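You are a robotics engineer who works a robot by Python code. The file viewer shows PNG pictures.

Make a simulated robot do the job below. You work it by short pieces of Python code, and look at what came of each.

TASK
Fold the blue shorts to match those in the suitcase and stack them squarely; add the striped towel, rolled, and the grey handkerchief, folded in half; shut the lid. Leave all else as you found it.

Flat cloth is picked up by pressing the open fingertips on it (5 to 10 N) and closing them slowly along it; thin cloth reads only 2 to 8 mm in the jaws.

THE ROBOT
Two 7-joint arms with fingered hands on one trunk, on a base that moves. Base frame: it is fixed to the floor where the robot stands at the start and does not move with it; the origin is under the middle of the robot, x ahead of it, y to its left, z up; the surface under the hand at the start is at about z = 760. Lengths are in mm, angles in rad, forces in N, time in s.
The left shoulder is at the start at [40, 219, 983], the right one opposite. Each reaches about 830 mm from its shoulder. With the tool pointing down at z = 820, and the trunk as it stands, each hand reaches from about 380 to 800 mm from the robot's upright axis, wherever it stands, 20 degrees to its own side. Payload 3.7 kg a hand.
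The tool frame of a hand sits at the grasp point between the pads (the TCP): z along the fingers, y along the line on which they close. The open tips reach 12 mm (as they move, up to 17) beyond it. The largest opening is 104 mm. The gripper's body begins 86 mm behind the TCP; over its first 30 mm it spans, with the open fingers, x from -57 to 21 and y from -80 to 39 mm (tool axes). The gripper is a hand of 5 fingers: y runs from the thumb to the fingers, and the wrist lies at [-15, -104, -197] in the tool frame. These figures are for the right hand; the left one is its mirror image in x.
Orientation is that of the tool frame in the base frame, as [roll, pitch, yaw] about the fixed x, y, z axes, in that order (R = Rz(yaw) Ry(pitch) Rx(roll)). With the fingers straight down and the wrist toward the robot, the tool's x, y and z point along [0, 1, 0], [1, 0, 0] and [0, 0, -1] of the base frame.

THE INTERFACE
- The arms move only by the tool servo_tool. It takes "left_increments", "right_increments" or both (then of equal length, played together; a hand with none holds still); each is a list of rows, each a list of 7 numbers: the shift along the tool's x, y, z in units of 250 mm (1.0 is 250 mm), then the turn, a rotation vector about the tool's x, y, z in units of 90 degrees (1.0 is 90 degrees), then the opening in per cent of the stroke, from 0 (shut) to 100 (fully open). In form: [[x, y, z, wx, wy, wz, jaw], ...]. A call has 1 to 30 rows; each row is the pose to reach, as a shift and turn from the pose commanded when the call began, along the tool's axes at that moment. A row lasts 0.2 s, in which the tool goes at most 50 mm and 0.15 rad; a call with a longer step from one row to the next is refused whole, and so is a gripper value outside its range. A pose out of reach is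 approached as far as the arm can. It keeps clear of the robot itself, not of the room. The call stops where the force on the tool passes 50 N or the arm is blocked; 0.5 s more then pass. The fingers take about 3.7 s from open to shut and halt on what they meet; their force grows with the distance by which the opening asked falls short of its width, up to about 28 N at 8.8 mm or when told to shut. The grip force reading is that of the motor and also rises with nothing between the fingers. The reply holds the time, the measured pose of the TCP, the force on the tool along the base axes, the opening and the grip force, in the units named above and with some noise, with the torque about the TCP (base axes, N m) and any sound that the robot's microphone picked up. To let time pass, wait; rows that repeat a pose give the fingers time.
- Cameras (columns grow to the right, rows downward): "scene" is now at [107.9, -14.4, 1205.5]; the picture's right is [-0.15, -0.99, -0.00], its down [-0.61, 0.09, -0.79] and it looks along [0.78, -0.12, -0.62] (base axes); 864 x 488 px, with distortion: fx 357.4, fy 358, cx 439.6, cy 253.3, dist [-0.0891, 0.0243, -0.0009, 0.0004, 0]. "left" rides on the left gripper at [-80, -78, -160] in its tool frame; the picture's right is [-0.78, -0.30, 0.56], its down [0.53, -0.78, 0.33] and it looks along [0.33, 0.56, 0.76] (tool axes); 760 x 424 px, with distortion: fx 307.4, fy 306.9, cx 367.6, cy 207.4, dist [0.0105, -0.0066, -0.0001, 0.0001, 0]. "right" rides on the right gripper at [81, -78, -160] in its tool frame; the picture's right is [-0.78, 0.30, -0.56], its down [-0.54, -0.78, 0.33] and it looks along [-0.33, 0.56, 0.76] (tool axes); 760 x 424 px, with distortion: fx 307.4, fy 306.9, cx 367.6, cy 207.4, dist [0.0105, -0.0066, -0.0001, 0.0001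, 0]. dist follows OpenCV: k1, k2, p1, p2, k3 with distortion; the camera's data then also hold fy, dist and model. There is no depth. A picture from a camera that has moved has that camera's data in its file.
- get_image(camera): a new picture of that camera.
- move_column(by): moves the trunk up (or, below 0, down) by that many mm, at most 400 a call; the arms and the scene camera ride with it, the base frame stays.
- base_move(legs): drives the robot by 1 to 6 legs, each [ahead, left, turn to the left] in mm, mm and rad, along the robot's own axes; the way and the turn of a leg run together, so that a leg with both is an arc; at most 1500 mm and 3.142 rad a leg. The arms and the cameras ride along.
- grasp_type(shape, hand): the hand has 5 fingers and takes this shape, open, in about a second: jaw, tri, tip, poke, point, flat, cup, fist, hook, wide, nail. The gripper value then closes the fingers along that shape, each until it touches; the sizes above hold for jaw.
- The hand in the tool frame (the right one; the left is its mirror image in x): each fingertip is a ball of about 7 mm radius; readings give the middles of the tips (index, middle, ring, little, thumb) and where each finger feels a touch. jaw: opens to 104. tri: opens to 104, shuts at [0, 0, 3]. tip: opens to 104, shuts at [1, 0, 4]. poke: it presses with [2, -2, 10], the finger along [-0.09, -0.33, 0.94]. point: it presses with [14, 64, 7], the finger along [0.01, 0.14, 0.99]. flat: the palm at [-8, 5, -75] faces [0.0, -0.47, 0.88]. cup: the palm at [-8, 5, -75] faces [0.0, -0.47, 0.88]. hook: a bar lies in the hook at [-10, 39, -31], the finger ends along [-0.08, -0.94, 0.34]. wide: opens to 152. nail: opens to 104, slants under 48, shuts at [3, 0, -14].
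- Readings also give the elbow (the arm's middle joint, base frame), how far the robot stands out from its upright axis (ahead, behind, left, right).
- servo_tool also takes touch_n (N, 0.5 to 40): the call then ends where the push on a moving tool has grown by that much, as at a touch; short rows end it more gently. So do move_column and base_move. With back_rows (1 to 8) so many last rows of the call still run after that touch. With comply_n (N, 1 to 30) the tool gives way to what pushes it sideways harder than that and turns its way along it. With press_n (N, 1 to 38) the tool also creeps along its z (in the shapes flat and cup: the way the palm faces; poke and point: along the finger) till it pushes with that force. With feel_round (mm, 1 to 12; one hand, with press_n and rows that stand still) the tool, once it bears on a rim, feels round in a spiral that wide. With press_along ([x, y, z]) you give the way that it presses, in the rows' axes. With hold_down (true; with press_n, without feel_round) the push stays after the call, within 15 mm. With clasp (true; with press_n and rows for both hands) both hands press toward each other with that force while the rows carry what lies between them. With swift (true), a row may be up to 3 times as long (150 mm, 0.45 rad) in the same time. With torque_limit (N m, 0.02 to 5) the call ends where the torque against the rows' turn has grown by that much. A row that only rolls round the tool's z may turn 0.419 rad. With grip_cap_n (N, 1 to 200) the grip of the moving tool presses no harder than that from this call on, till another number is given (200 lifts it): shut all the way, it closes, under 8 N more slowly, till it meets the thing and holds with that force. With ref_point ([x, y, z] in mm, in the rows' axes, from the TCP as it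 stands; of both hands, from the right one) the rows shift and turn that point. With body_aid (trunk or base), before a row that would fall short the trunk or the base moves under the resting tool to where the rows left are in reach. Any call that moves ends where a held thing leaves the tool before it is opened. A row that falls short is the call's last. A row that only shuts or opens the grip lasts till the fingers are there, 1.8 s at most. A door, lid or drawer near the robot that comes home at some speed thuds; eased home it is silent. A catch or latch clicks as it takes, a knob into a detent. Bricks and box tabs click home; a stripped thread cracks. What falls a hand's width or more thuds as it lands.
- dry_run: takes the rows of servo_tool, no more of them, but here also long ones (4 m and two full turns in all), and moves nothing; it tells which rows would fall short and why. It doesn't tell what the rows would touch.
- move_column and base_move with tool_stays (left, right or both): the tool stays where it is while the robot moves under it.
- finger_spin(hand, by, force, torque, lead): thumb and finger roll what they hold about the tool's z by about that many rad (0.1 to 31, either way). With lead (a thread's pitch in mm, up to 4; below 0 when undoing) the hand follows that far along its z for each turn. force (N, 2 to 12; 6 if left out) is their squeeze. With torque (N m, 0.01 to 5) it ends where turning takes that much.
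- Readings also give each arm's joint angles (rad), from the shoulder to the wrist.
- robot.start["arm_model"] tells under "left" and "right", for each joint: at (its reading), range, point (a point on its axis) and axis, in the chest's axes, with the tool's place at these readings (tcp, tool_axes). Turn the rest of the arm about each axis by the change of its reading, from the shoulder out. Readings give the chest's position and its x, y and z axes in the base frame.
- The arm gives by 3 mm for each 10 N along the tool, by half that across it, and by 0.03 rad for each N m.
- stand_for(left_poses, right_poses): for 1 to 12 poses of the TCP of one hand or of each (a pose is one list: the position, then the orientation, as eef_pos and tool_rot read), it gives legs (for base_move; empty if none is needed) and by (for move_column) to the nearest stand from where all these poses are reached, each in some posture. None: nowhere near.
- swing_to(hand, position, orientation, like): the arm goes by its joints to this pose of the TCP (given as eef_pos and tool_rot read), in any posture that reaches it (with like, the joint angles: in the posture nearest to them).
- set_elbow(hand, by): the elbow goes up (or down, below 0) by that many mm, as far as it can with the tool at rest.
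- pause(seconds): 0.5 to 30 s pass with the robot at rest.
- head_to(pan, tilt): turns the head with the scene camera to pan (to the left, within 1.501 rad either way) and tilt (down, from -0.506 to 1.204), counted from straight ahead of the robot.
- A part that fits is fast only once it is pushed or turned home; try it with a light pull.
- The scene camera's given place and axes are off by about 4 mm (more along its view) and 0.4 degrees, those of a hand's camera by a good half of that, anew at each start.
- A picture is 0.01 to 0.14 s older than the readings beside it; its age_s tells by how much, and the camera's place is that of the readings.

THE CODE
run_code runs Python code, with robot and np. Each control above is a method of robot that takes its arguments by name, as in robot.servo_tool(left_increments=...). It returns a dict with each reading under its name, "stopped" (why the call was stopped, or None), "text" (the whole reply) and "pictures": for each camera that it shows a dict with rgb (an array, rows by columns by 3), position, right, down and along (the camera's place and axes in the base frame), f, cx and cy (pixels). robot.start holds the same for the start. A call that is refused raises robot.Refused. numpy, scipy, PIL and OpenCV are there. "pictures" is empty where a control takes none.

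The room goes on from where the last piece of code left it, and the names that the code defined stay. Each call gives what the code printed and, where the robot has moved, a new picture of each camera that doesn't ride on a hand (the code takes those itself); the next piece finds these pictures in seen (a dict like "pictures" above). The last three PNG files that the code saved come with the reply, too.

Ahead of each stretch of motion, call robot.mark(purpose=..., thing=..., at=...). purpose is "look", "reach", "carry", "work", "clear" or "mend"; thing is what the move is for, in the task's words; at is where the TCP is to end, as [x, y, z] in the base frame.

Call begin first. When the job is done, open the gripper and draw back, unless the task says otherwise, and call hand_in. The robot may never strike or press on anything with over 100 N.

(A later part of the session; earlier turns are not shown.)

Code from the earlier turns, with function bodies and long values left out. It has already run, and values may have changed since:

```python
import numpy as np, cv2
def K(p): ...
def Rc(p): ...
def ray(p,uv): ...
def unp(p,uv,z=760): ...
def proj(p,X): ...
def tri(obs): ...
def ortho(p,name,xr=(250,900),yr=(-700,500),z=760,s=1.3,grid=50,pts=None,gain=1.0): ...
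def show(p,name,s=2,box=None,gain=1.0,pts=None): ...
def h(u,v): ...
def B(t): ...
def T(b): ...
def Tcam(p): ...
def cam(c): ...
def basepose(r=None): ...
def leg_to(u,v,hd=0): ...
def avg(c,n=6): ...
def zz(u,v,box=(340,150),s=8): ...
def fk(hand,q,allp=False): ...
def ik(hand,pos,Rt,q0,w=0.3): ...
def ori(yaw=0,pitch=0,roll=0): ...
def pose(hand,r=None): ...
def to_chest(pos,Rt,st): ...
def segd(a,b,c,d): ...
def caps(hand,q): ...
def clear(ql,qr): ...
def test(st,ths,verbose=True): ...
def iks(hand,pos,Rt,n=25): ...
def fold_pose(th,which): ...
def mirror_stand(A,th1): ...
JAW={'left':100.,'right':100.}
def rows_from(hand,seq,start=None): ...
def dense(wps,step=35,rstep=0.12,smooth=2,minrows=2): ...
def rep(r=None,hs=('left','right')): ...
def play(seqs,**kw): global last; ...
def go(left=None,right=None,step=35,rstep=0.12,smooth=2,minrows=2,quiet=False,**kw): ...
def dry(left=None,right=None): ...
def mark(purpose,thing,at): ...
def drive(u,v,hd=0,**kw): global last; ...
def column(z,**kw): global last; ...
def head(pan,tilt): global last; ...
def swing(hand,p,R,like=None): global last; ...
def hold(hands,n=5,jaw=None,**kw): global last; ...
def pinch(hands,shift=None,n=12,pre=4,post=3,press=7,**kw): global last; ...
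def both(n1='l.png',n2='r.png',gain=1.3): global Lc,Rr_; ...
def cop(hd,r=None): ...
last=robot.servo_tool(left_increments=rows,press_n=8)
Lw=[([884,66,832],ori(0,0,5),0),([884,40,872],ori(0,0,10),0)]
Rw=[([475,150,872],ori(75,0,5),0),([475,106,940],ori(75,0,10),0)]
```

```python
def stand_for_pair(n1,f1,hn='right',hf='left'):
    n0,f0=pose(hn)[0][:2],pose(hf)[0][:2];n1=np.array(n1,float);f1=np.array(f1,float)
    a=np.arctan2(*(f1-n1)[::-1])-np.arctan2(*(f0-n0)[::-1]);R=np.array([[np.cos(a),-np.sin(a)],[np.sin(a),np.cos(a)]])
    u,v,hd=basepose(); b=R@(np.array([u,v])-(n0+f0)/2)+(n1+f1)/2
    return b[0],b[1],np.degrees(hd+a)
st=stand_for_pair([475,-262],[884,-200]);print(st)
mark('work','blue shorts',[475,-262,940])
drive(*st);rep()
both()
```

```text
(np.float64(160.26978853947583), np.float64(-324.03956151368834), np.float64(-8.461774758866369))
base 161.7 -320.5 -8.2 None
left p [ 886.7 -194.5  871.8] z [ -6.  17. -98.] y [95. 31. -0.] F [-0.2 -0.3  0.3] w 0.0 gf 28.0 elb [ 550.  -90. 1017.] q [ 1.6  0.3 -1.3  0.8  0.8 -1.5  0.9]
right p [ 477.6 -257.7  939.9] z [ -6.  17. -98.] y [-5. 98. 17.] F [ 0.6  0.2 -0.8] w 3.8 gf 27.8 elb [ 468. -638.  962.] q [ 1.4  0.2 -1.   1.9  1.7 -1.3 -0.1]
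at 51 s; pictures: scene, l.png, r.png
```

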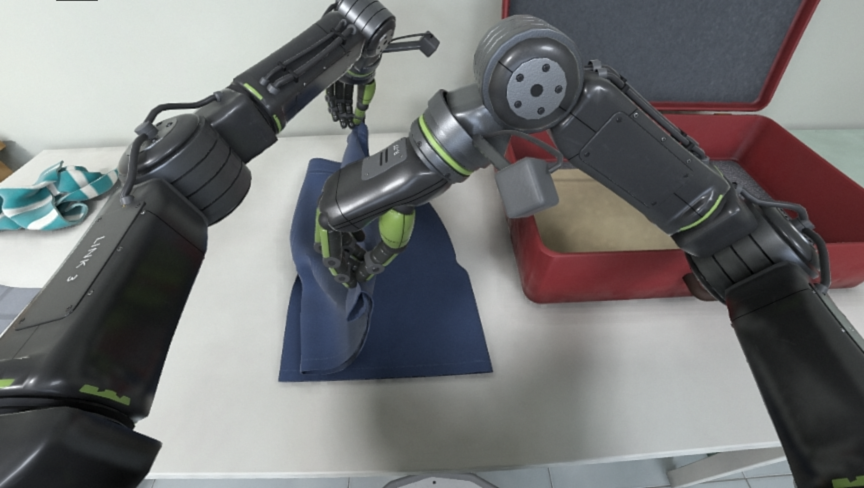

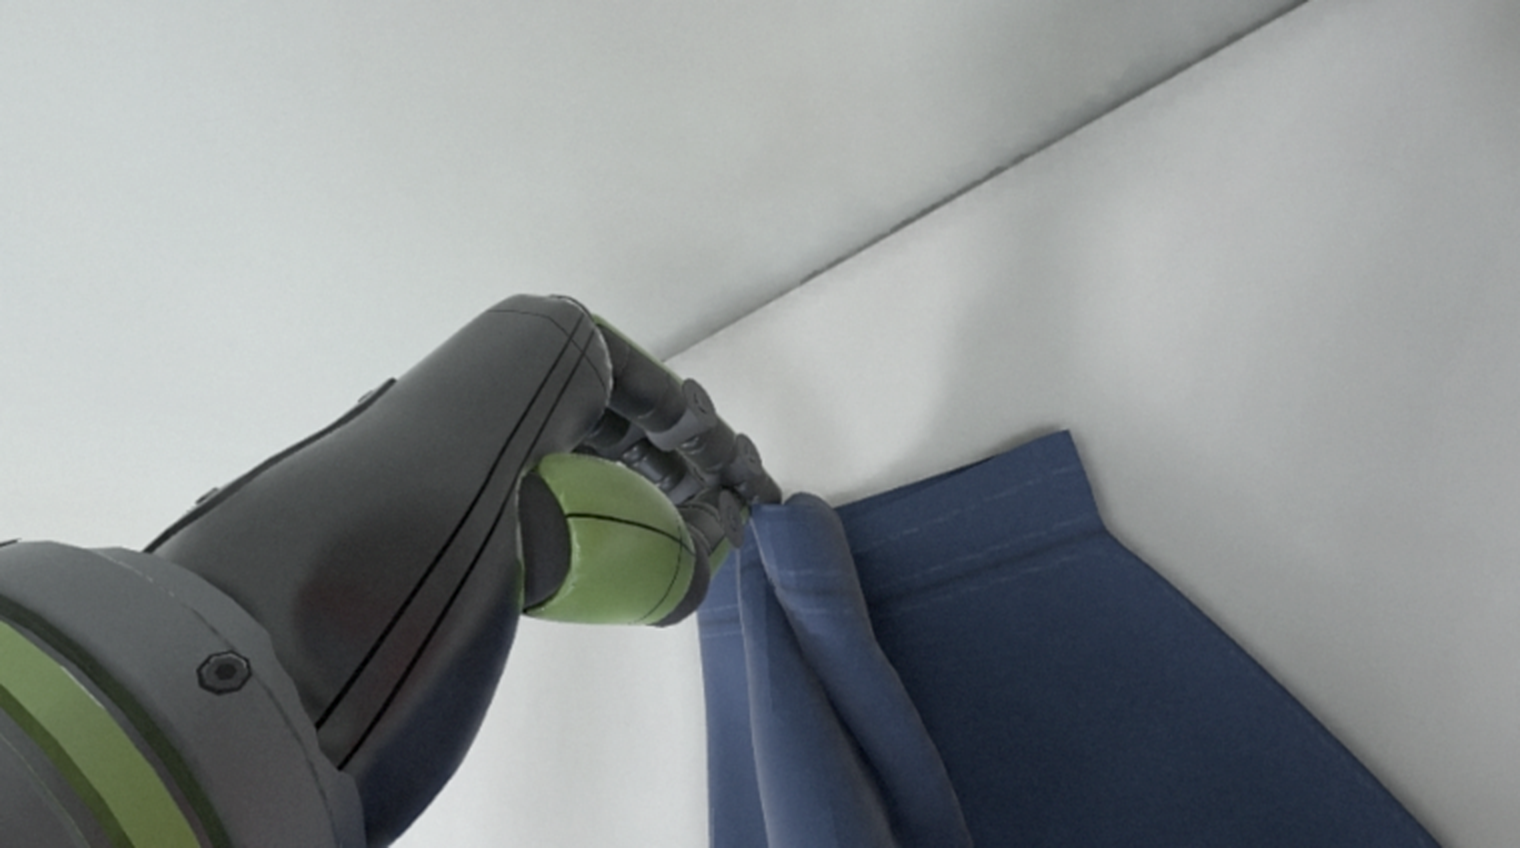

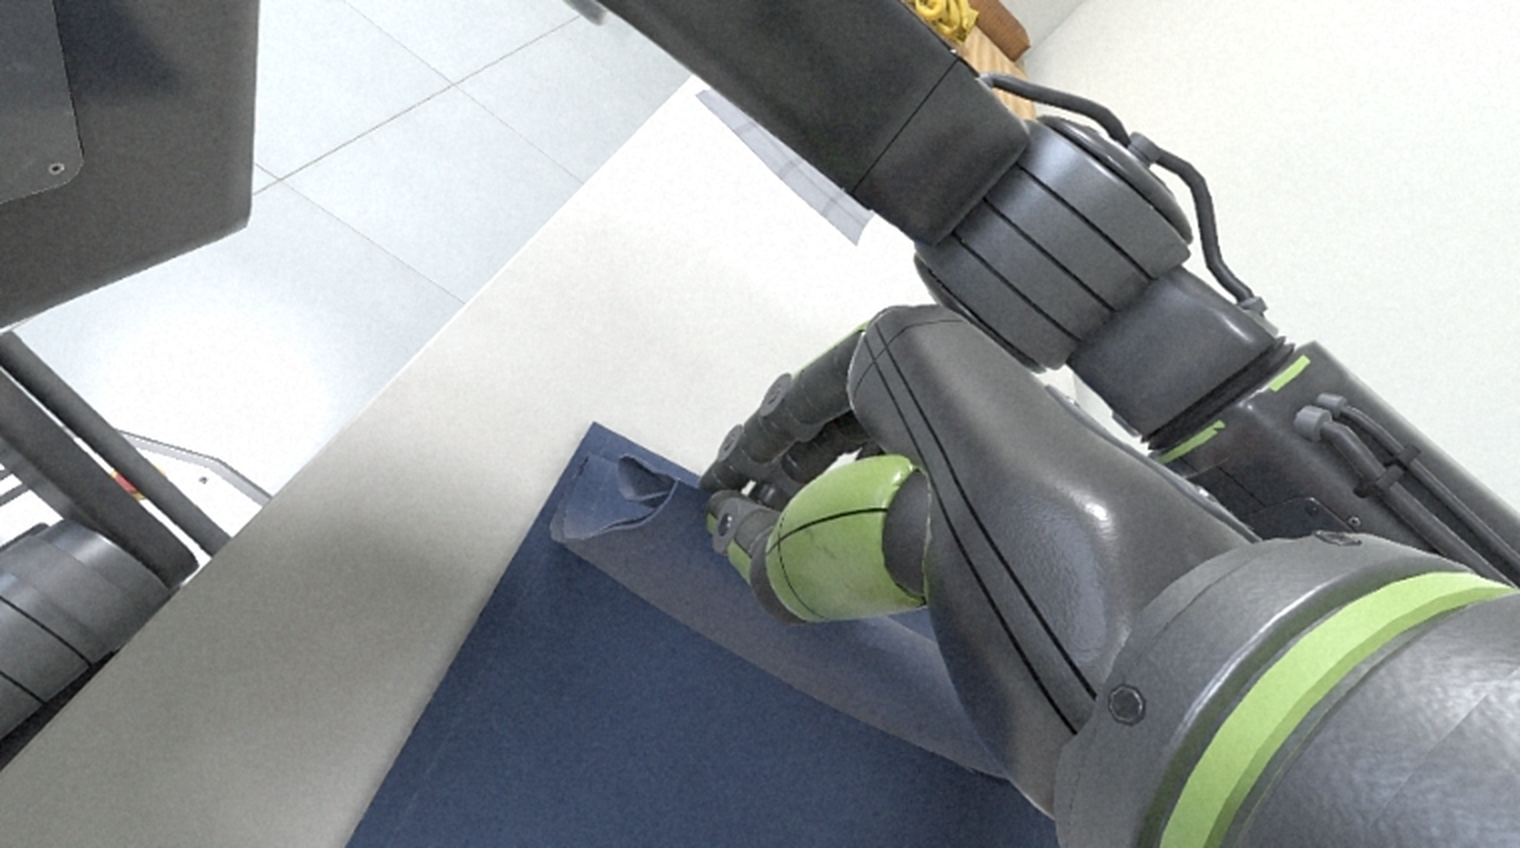

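```python
S=avg('scene')
ortho(S,'o.png',xr=(380,980),yr=(-500,50),s=2,z=768,gain=1.8)
show(S,'z.png',s=4,box=(240,100,540,400),gain=1.8)
print(unp(Lc,h(1069,430),778),unp(Lc,h(1107,532),770))
```

```text
[ 917.4 -270.4  778. ] [ 881.2 -270.6  770. ]
at 51 s; pictures: o.png, z.png
```

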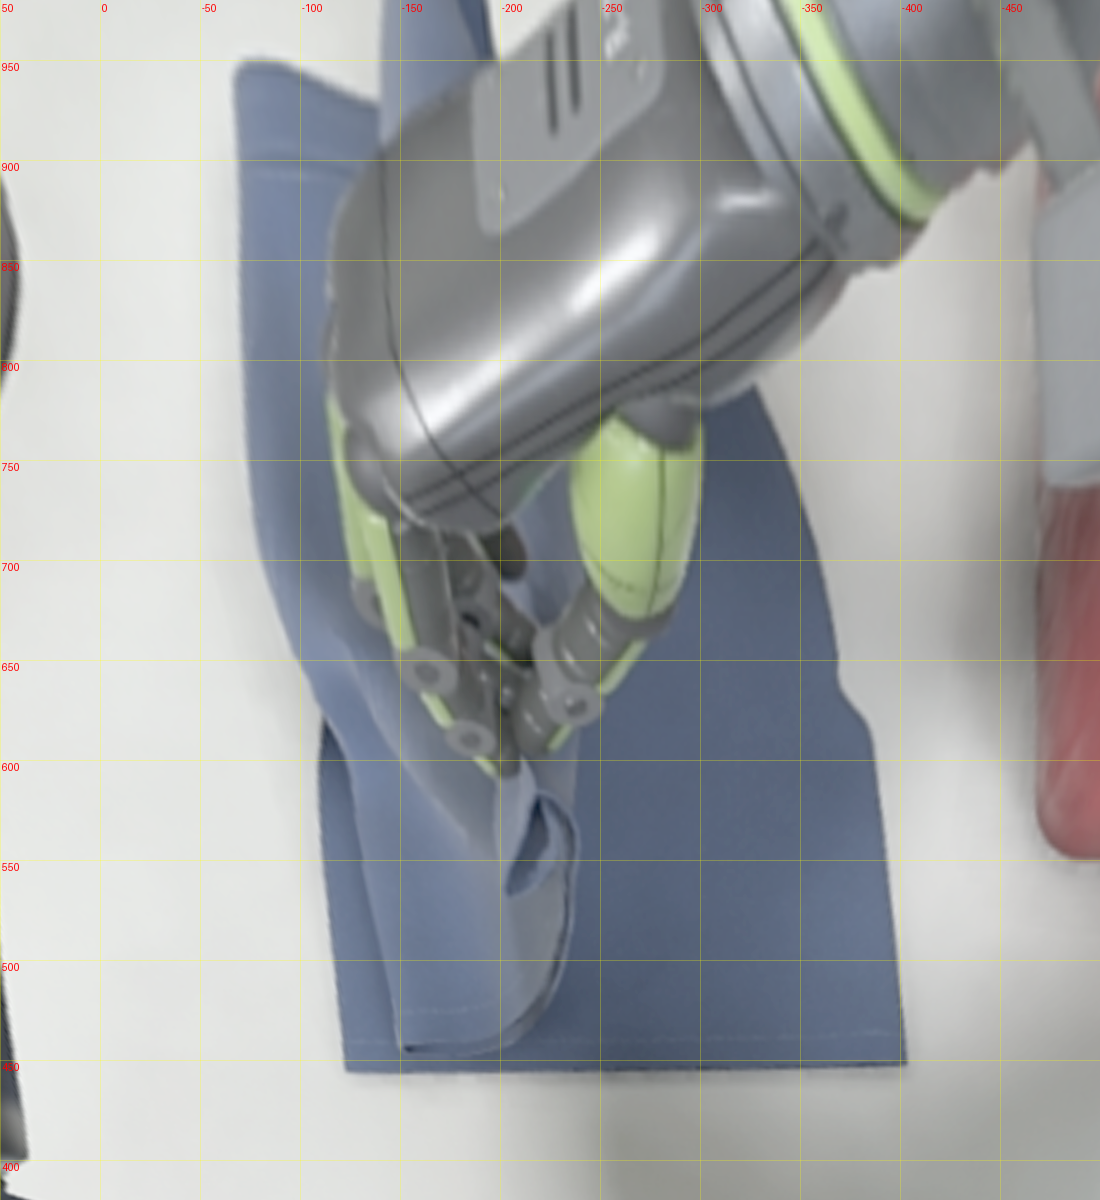

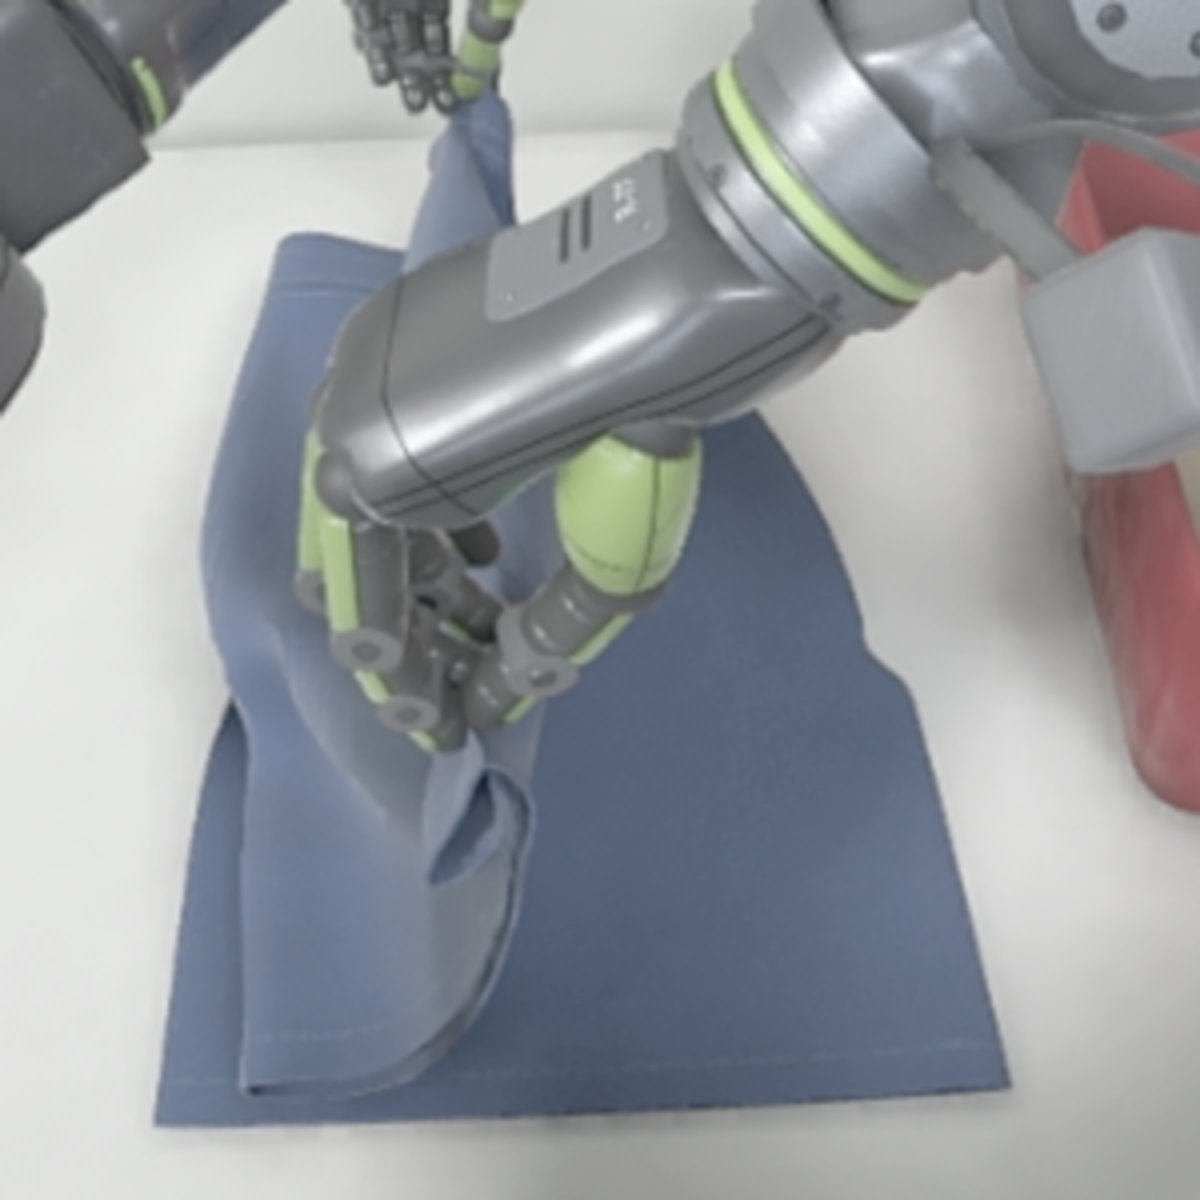

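```python
Lw=[([888,-226,838],ori(14,0,22),0),([890,-248,803],ori(10,0,32),0)]
Rw=[([473,-322,880],ori(82,0,24),0),([468,-366,812],ori(74,0,38),0)]
dry(left=Lw,right=Rw)
mark('work','blue shorts',[468,-366,812])
go(left=Lw,right=Rw,step=18,rstep=0.08)
both()
S=avg('scene');ortho(S,'o.png',xr=(380,980),yr=(-500,50),s=2,z=772,gain=1.8)
```

```text
every row is in reach
left fingertips at the last pose, as now bent (base frame): [[765.0, -534.0, 796.0], [764.0, -519.0, 808.0], [761.0, -506.0, 818.0], [762.0, -501.0, 835.0], [764.0, -532.0, 808.0]]
right fingertips at the last pose, as now bent (base frame): [[323.0, -488.0, 817.0], [334.0, -499.0, 813.0], [345.0, -511.0, 809.0], [356.0, -525.0, 819.0], [320.0, -500.0, 815.0]]
left p [ 889.5 -248.9  803.3] z [  0.  53. -85.] y [98. 15.  9.] F [-1.5 -0.2  0.3] w 0.0 gf 27.8 elb [ 537. -193.  985.] q [ 1.5 -0.1 -1.5  0.4  0.6 -1.4  0.7]
right p [ 468.1 -367.2  812. ] z [  0.  61. -79.] y [28. 76. 59.] F [ 2.2  1.  -0.3] w 3.8 gf 28.6 elb [ 265. -782.  826.] q [ 0.5  0.8 -0.8  2.2  1.7 -0.8 -0.5]
left joints allow a turn about the tool's z of: [0.698, 0.0]
right joints allow a turn about the tool's z of: [0.698, -3.142]
at 54 s; pictures: scene, l.png, r.png, o.png
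```

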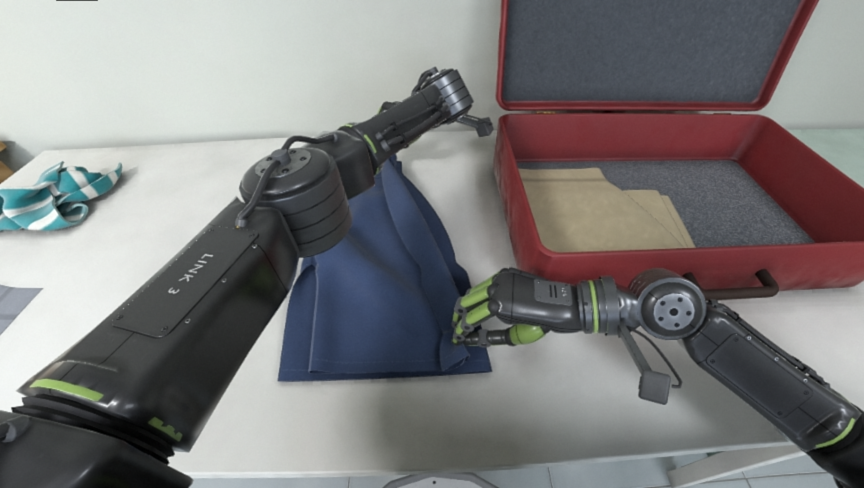

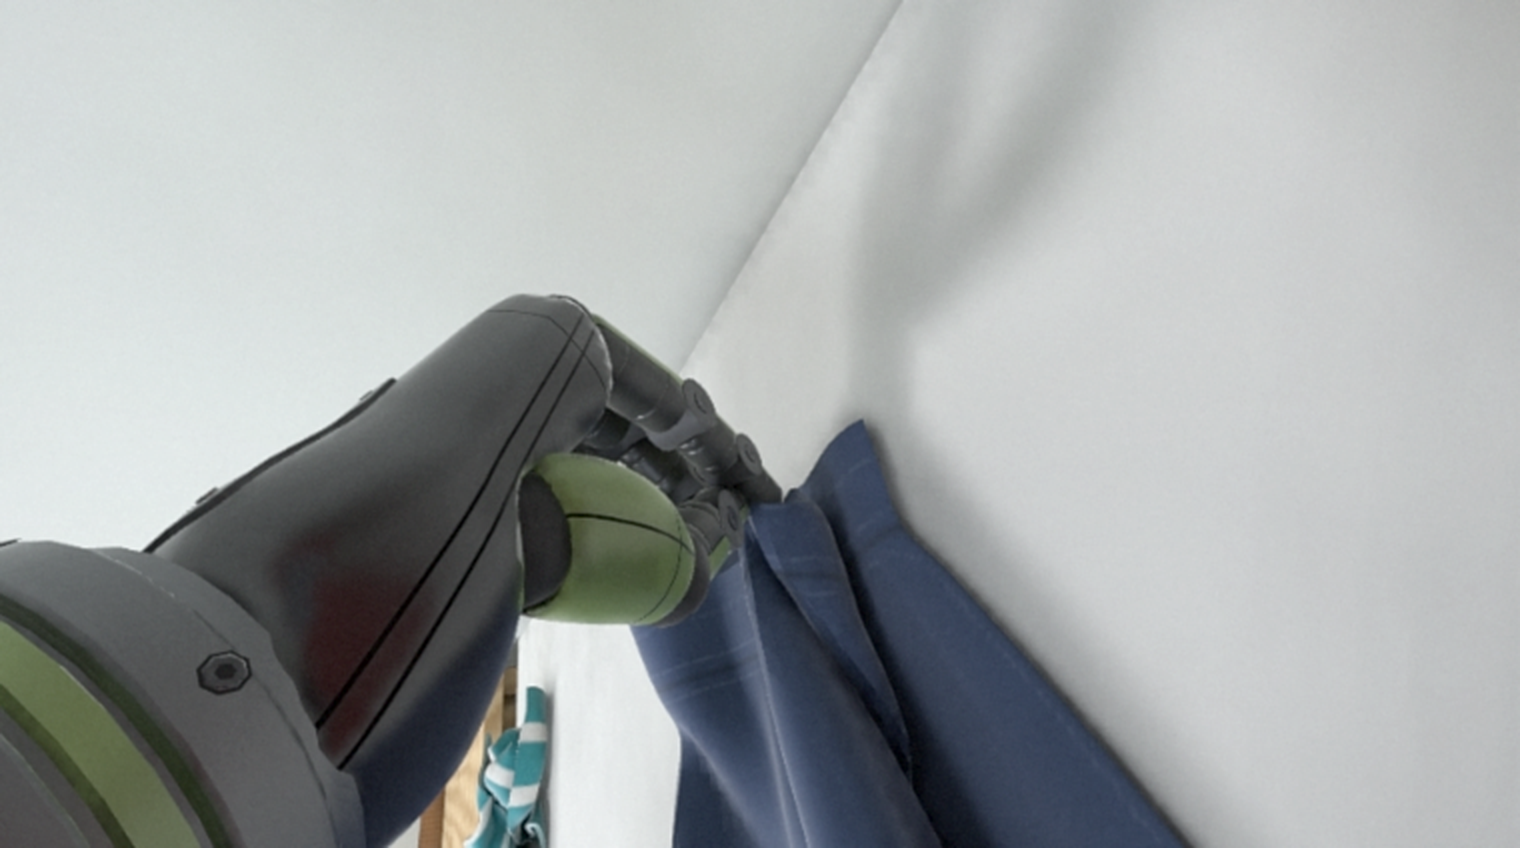

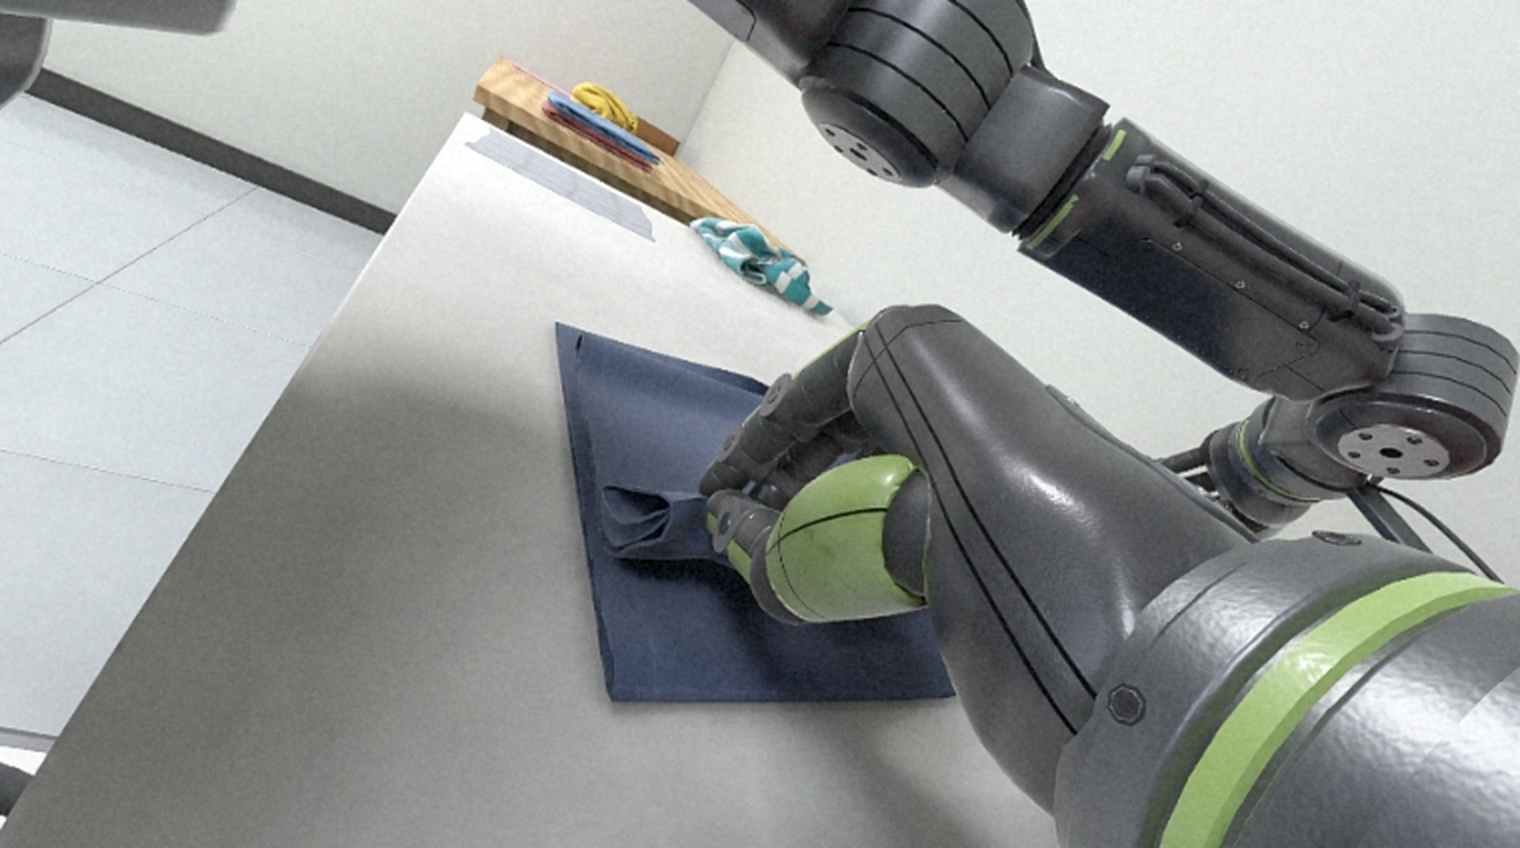

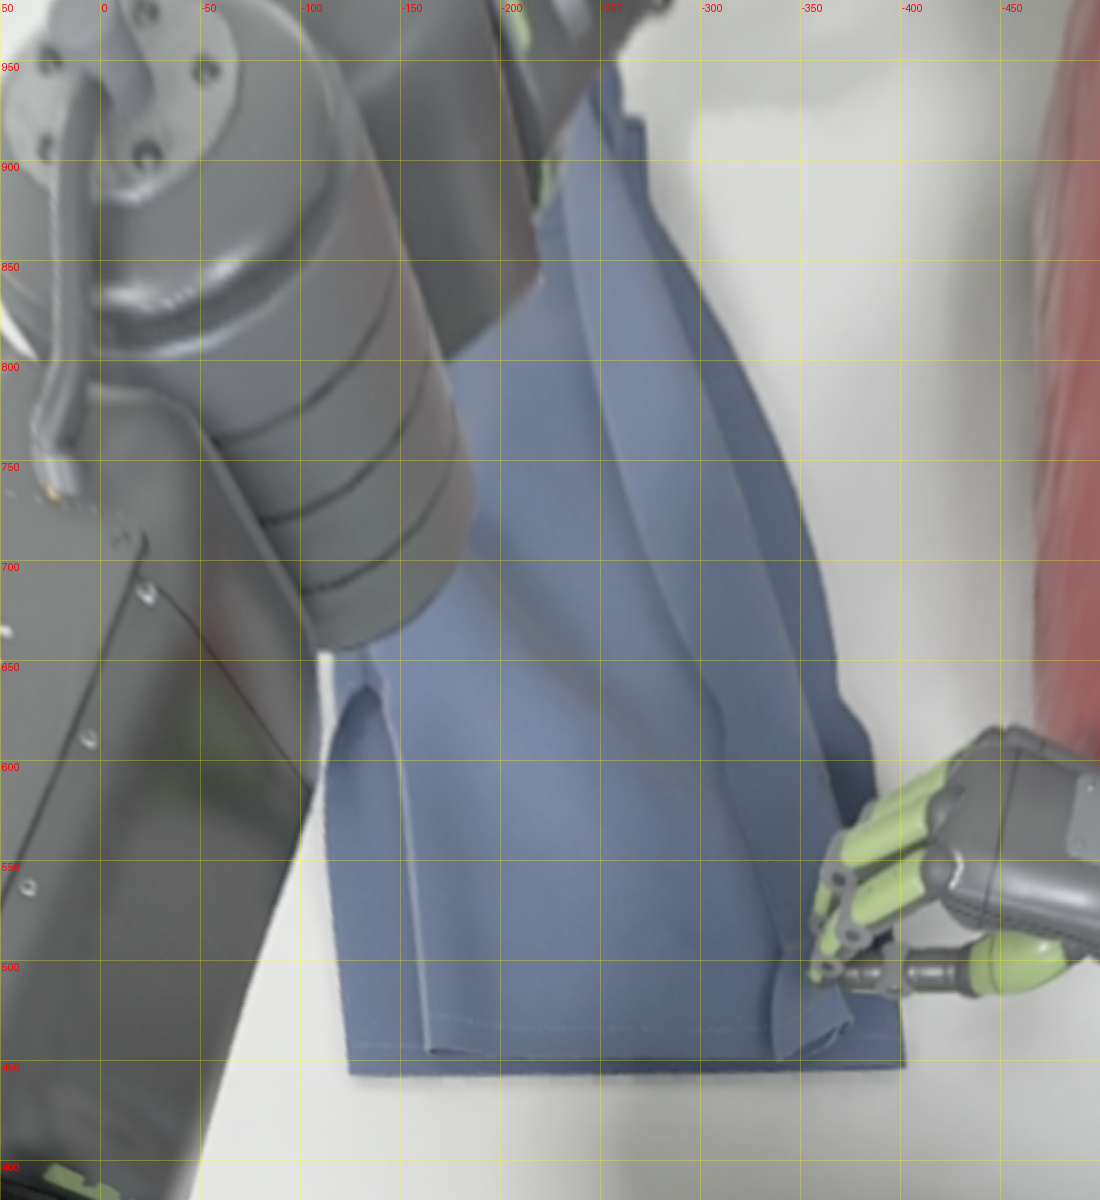

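```python
def chk(st,L,R):
    ql,qr=np.array(last['left_joint angles']),np.array(last['right_joint angles'])
    for l,r_ in zip(L,R):
        pl,Rl=to_chest(l[0],l[1],st);pr,Rr=to_chest(r_[0],r_[1],st)
        ql,el=ik('left',pl,Rl,ql);qr,er=ik('right',pr,Rr,qr)
        print('err',round(el,1),round(er,1),'clear',round(clear(ql,qr)),'L',pl,'R',pr,'ql',ql,'qr',qr)
chk((162,-320,-8,1010),[([888,-170,885],ori(8,0,12))],[([476,-235,975],ori(85,0,15))])
chk((162,-205,-15,1010),[([888,-135,885],ori(0,0,12)),([888,-200,850],ori(0,0,14)),([888,-248,800],ori(-3,0,16))],[([478,-150,975],ori(78,0,15)),([474,-240,890],ori(76,0,26)),([470,-335,800],ori(74,0,38))])
```

```text
err 0.0 0.0 clear 69 L [ 698.1  249.6 -125. ] R [299.1 127.9 -35. ] ql [ 1.5  0.4 -1.2  0.9  0.7 -1.5  0.7] qr [ 1.4  0.2 -1.   2.   1.6 -1.2  0.1]
err 0.0 0.0 clear 69 L [ 683.1  255.5 -125. ] R [291.  134.9 -35. ] ql [ 1.5  0.4 -1.1  1.   0.7 -1.5  0.7] qr [ 1.4  0.2 -1.   2.   1.6 -1.2  0.2]
err 0.0 0.0 clear 139 L [ 700.   192.7 -160. ] R [ 310.4   46.9 -120. ] ql [ 1.5  0.2 -1.2  0.8  0.7 -1.5  0.7] qr [ 1.   0.6 -0.9  2.2  1.6 -1.  -0.2]
err 0.0 0.0 clear 212 L [ 712.4  146.4 -210. ] R [ 331.2  -45.9 -210. ] ql [ 1.5  0.  -1.2  0.5  0.6 -1.3  0.7] qr [ 0.5  0.8 -0.6  2.   2.  -1.  -0.8]
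at 54 s; pictures: none, as the robot has not moved
```

```python
mark('mend','blue shorts',[478,-148,975])
go(left=[([888,-215,850],ori(8,0,20),0),([888,-170,885],ori(8,0,12),0)],right=[([472,-300,900],ori(80,0,26),0),([476,-235,975],ori(85,0,15),0)],step=20,rstep=0.08)
st=stand_for_pair([478,-148],[888,-132]);print(st)
drive(*st);rep()
both()
S=avg('scene');ortho(S,'o.png',xr=(380,980),yr=(-500,50),s=2,z=772,gain=1.8)
```

```text
left p [ 888.7 -168.7  884.8] z [ -0.  21. -98.] y [99. 14.  3.] F [-0.2 -0.2  0.1] w 0.0 gf 28.0 elb [ 544.  -50. 1016.] q [ 1.6  0.4 -1.3  0.9  0.8 -1.4  0.7]
right p [ 475.4 -233.4  975.1] z [  0.  26. -97.] y [ 9. 96. 26.] F [ 0.3  0.3 -0.8] w 3.8 gf 27.5 elb [ 472. -629.  976.] q [ 1.4  0.2 -1.   2.   1.6 -1.3  0.1]
left joints allow a turn about the tool's z of: [1.047, -0.698]
right joints allow a turn about the tool's z of: [2.967, -2.967]
(np.float64(152.30797480441083), np.float64(-198.40491754813155), np.float64(-14.832868537810322))
base 154.3 -195.1 -14.8 None
left p [ 891.6 -128.5  884.8] z [  2.  21. -98.] y [100.   3.   3.] F [-0.3  0.1  0.3] w 0.0 gf 28.2 elb [ 563.   28. 1016.] q [ 1.6  0.4 -1.3  0.9  0.8 -1.4  0.7]
right p [ 473.7 -146.5  974.9] z [  3.  26. -97.] y [19. 95. 26.] F [ 0.1  0.3 -0.4] w 3.8 gf 27.3 elb [ 426. -541.  975.] q [ 1.4  0.2 -1.   2.   1.6 -1.3  0.1]
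at 60 s; pictures: scene, l.png, r.png, o.png
```

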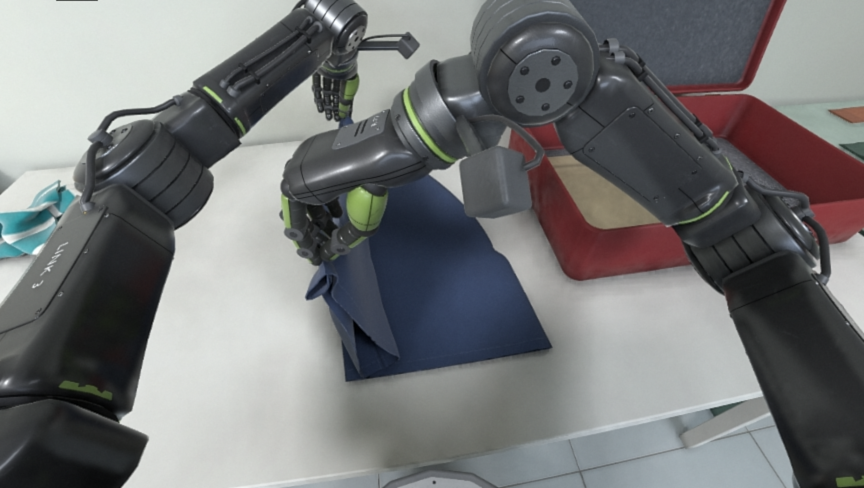

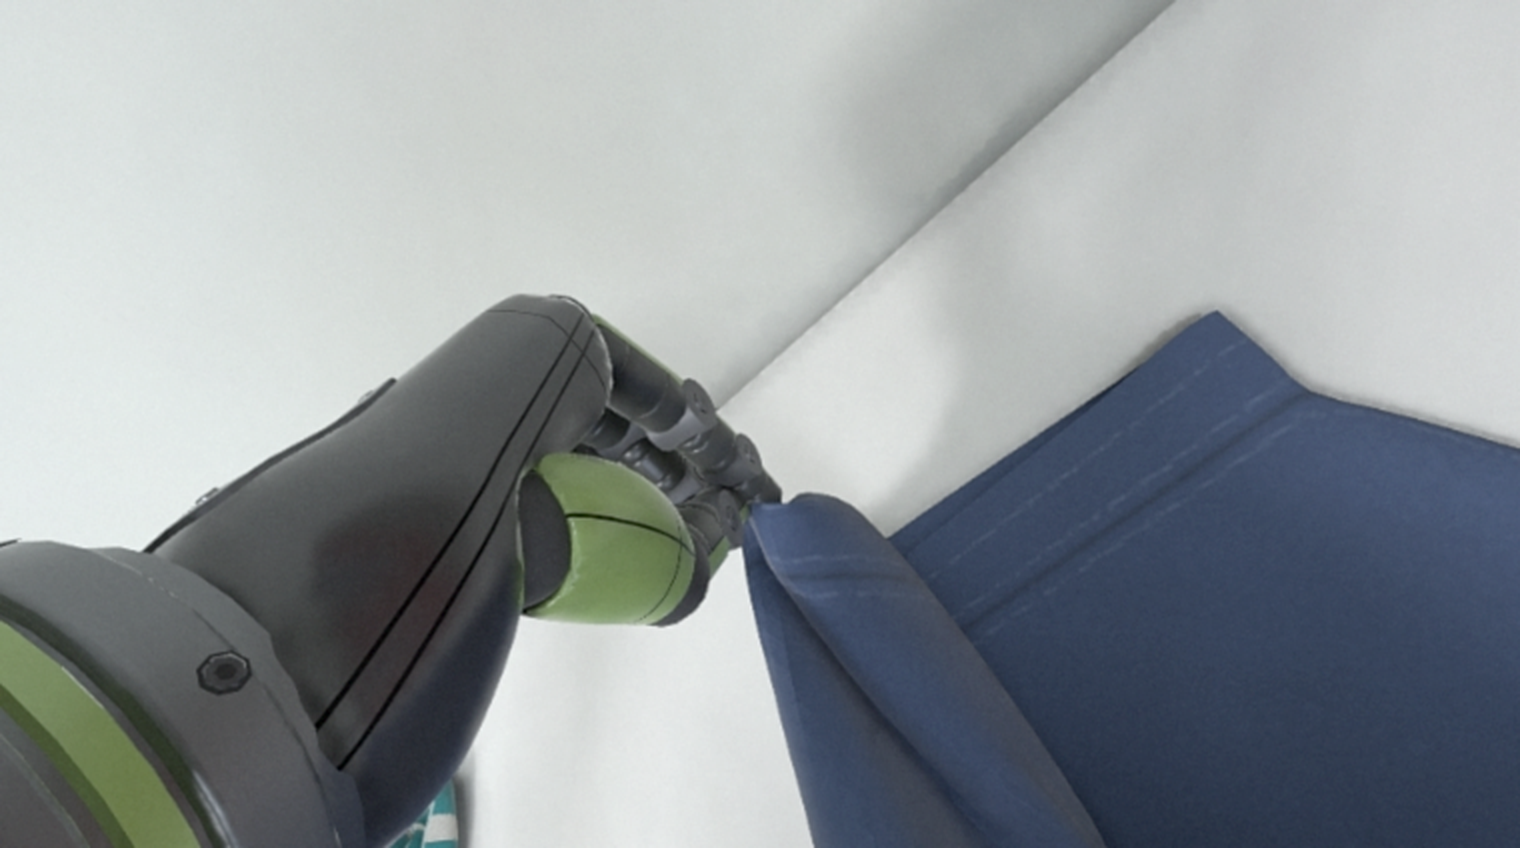

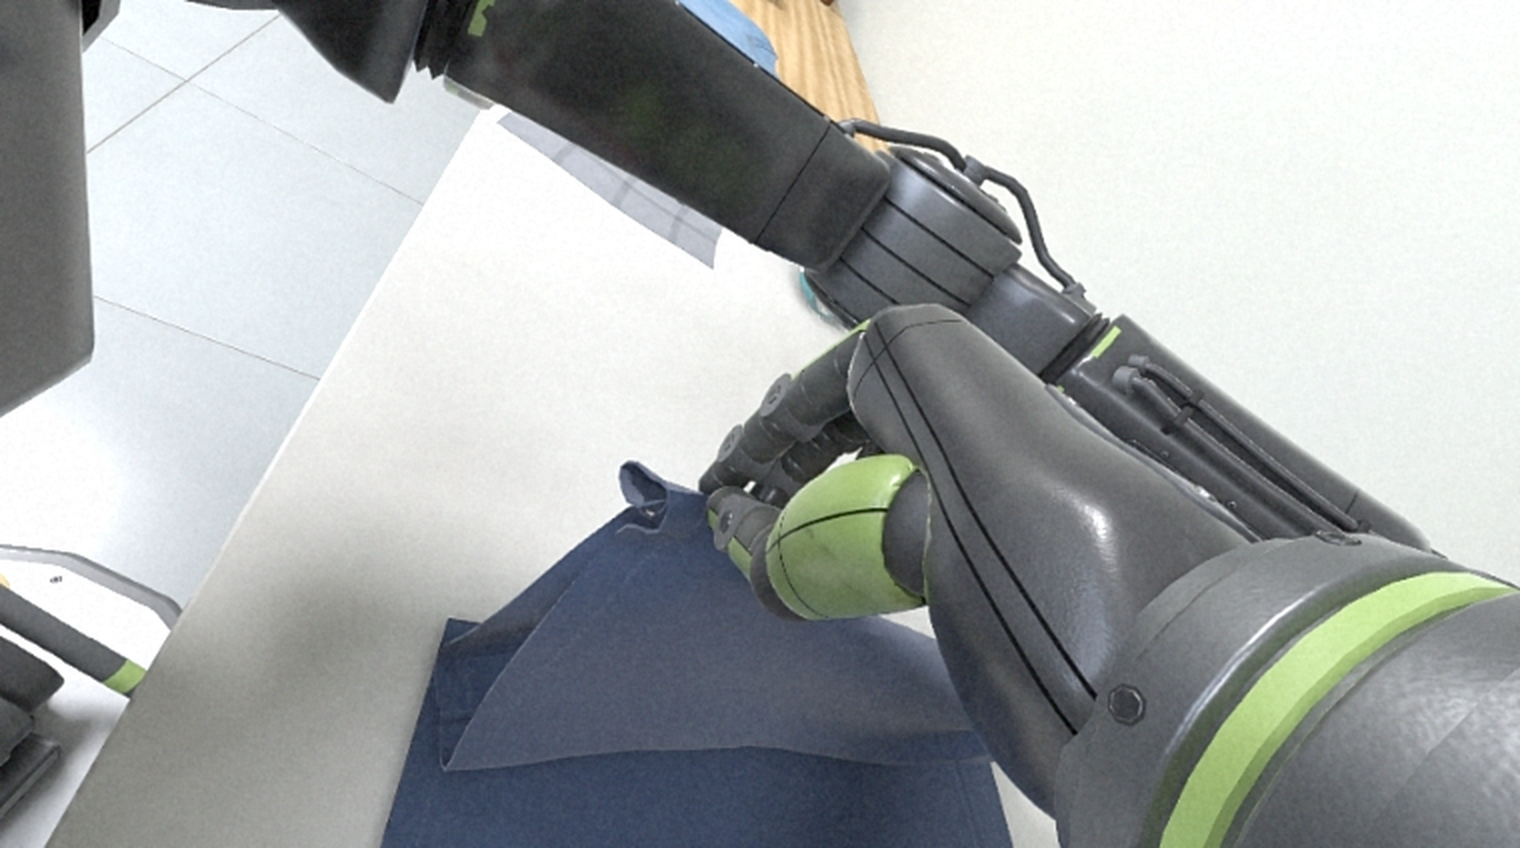

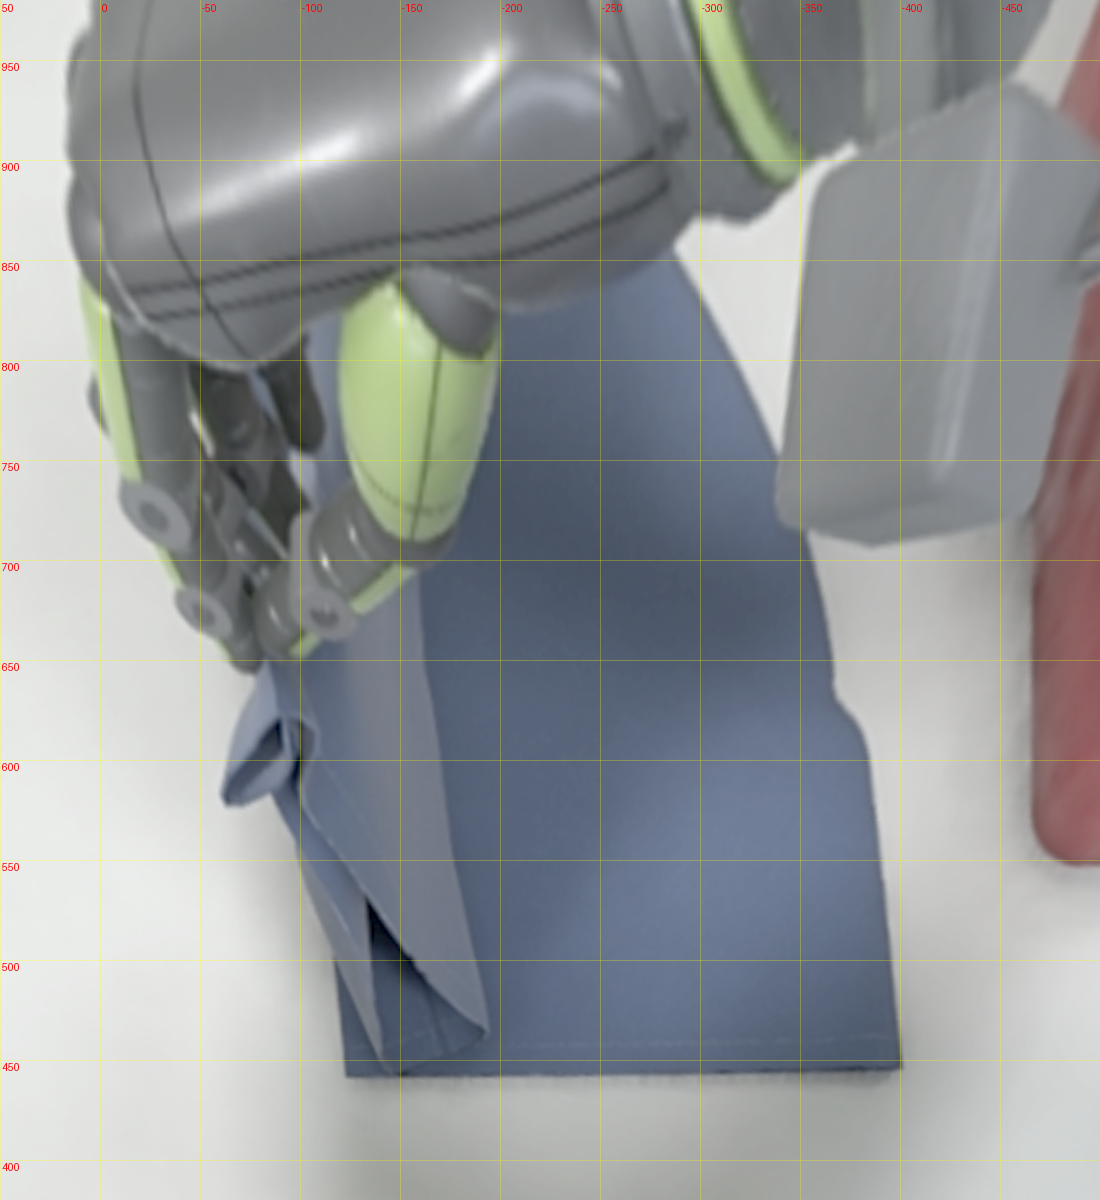

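```python
Lw=[([888,-125,895],None,0)];Rw=[([474,-128,1022],None,0)]
dry(left=Lw,right=Rw)
mark('mend','blue shorts',[474,-128,1022])
go(left=Lw,right=Rw,step=12)
both()
S=avg('scene');show(S,'z.png',s=4,box=(240,130,580,420),gain=1.8)
```

```text
Traceback (most recent call last):
  File "code26", line 3, in <module>
    dry(left=Lw,right=Rw)
    ~~~^^^^^^^^^^^^^^^^^^
  File "code12", line 54, in dry
    if v is not None: a[hd+'_increments']=rows_from(hd,[(w[0],w[1],JAW[hd]) for w in v])
                                          ~~~~~~~~~^^^^^^^^^^^^^^^^^^^^^^^^^^^^^^^^^^^^^
  File "code12", line 6, in rows_from
    rows.append([*map(float,R0_.T@(np.array(p)-p0)/250),*map(float,Rot.from_matrix(R0_.T@R).as_rotvec()/(np.pi/2)),float(np.clip(j,0,100))])
                                                                                   ~~~~~^~
ValueError: matmul: Input operand 1 does not have enough dimensions (has 0, gufunc core with signature (n?,k),(k,m?)->(n?,m?) requires 1)
at 60 s; pictures: none, as the robot has not moved
```

```python
def dry(left=None,right=None):
    a={}
    for hd,v in (('left',left),('right',right)):
        if v is not None: a[hd+'_increments']=rows_from(hd,[(w[0],w[1] if w[1] is not None else pose(hd)[1],JAW[hd]) for w in v])
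    t=robot.dry_run(**a)['text']; t='\n'.join(l for l in t.split('\n') if 'fingertips at the last' not in l); print(t); return t.startswith('every row')
if dry(left=Lw,right=Rw):
    mark('mend','blue shorts',[474,-128,1022])
    go(left=Lw,right=Rw,step=12)
    both()
    S=avg('scene');show(S,'z.png',s=4,box=(240,130,580,420),gain=1.8)
```

```text
every row is in reach
left p [ 888.  -125.6  895.1] z [  2.  21. -98.] y [100.   3.   3.] F [-0.2 -0.2  0.3] w 0.0 gf 28.4 elb [ 562.   33. 1020.] q [ 1.6  0.4 -1.3  1.   0.8 -1.5  0.7]
right p [ 474.3 -129.  1021.8] z [  3.  26. -97.] y [19. 95. 26.] F [ 0.9  0.2 -0.6] w 3.8 gf 28.6 elb [ 437. -517. 1012.] q [ 1.5  0.1 -0.9  1.9  1.6 -1.3  0.2]
left joints allow a turn about the tool's z of: [1.047, -0.698]
right joints allow a turn about the tool's z of: [2.793, -2.269]
at 62 s; pictures: scene, l.png, r.png, z.png
```

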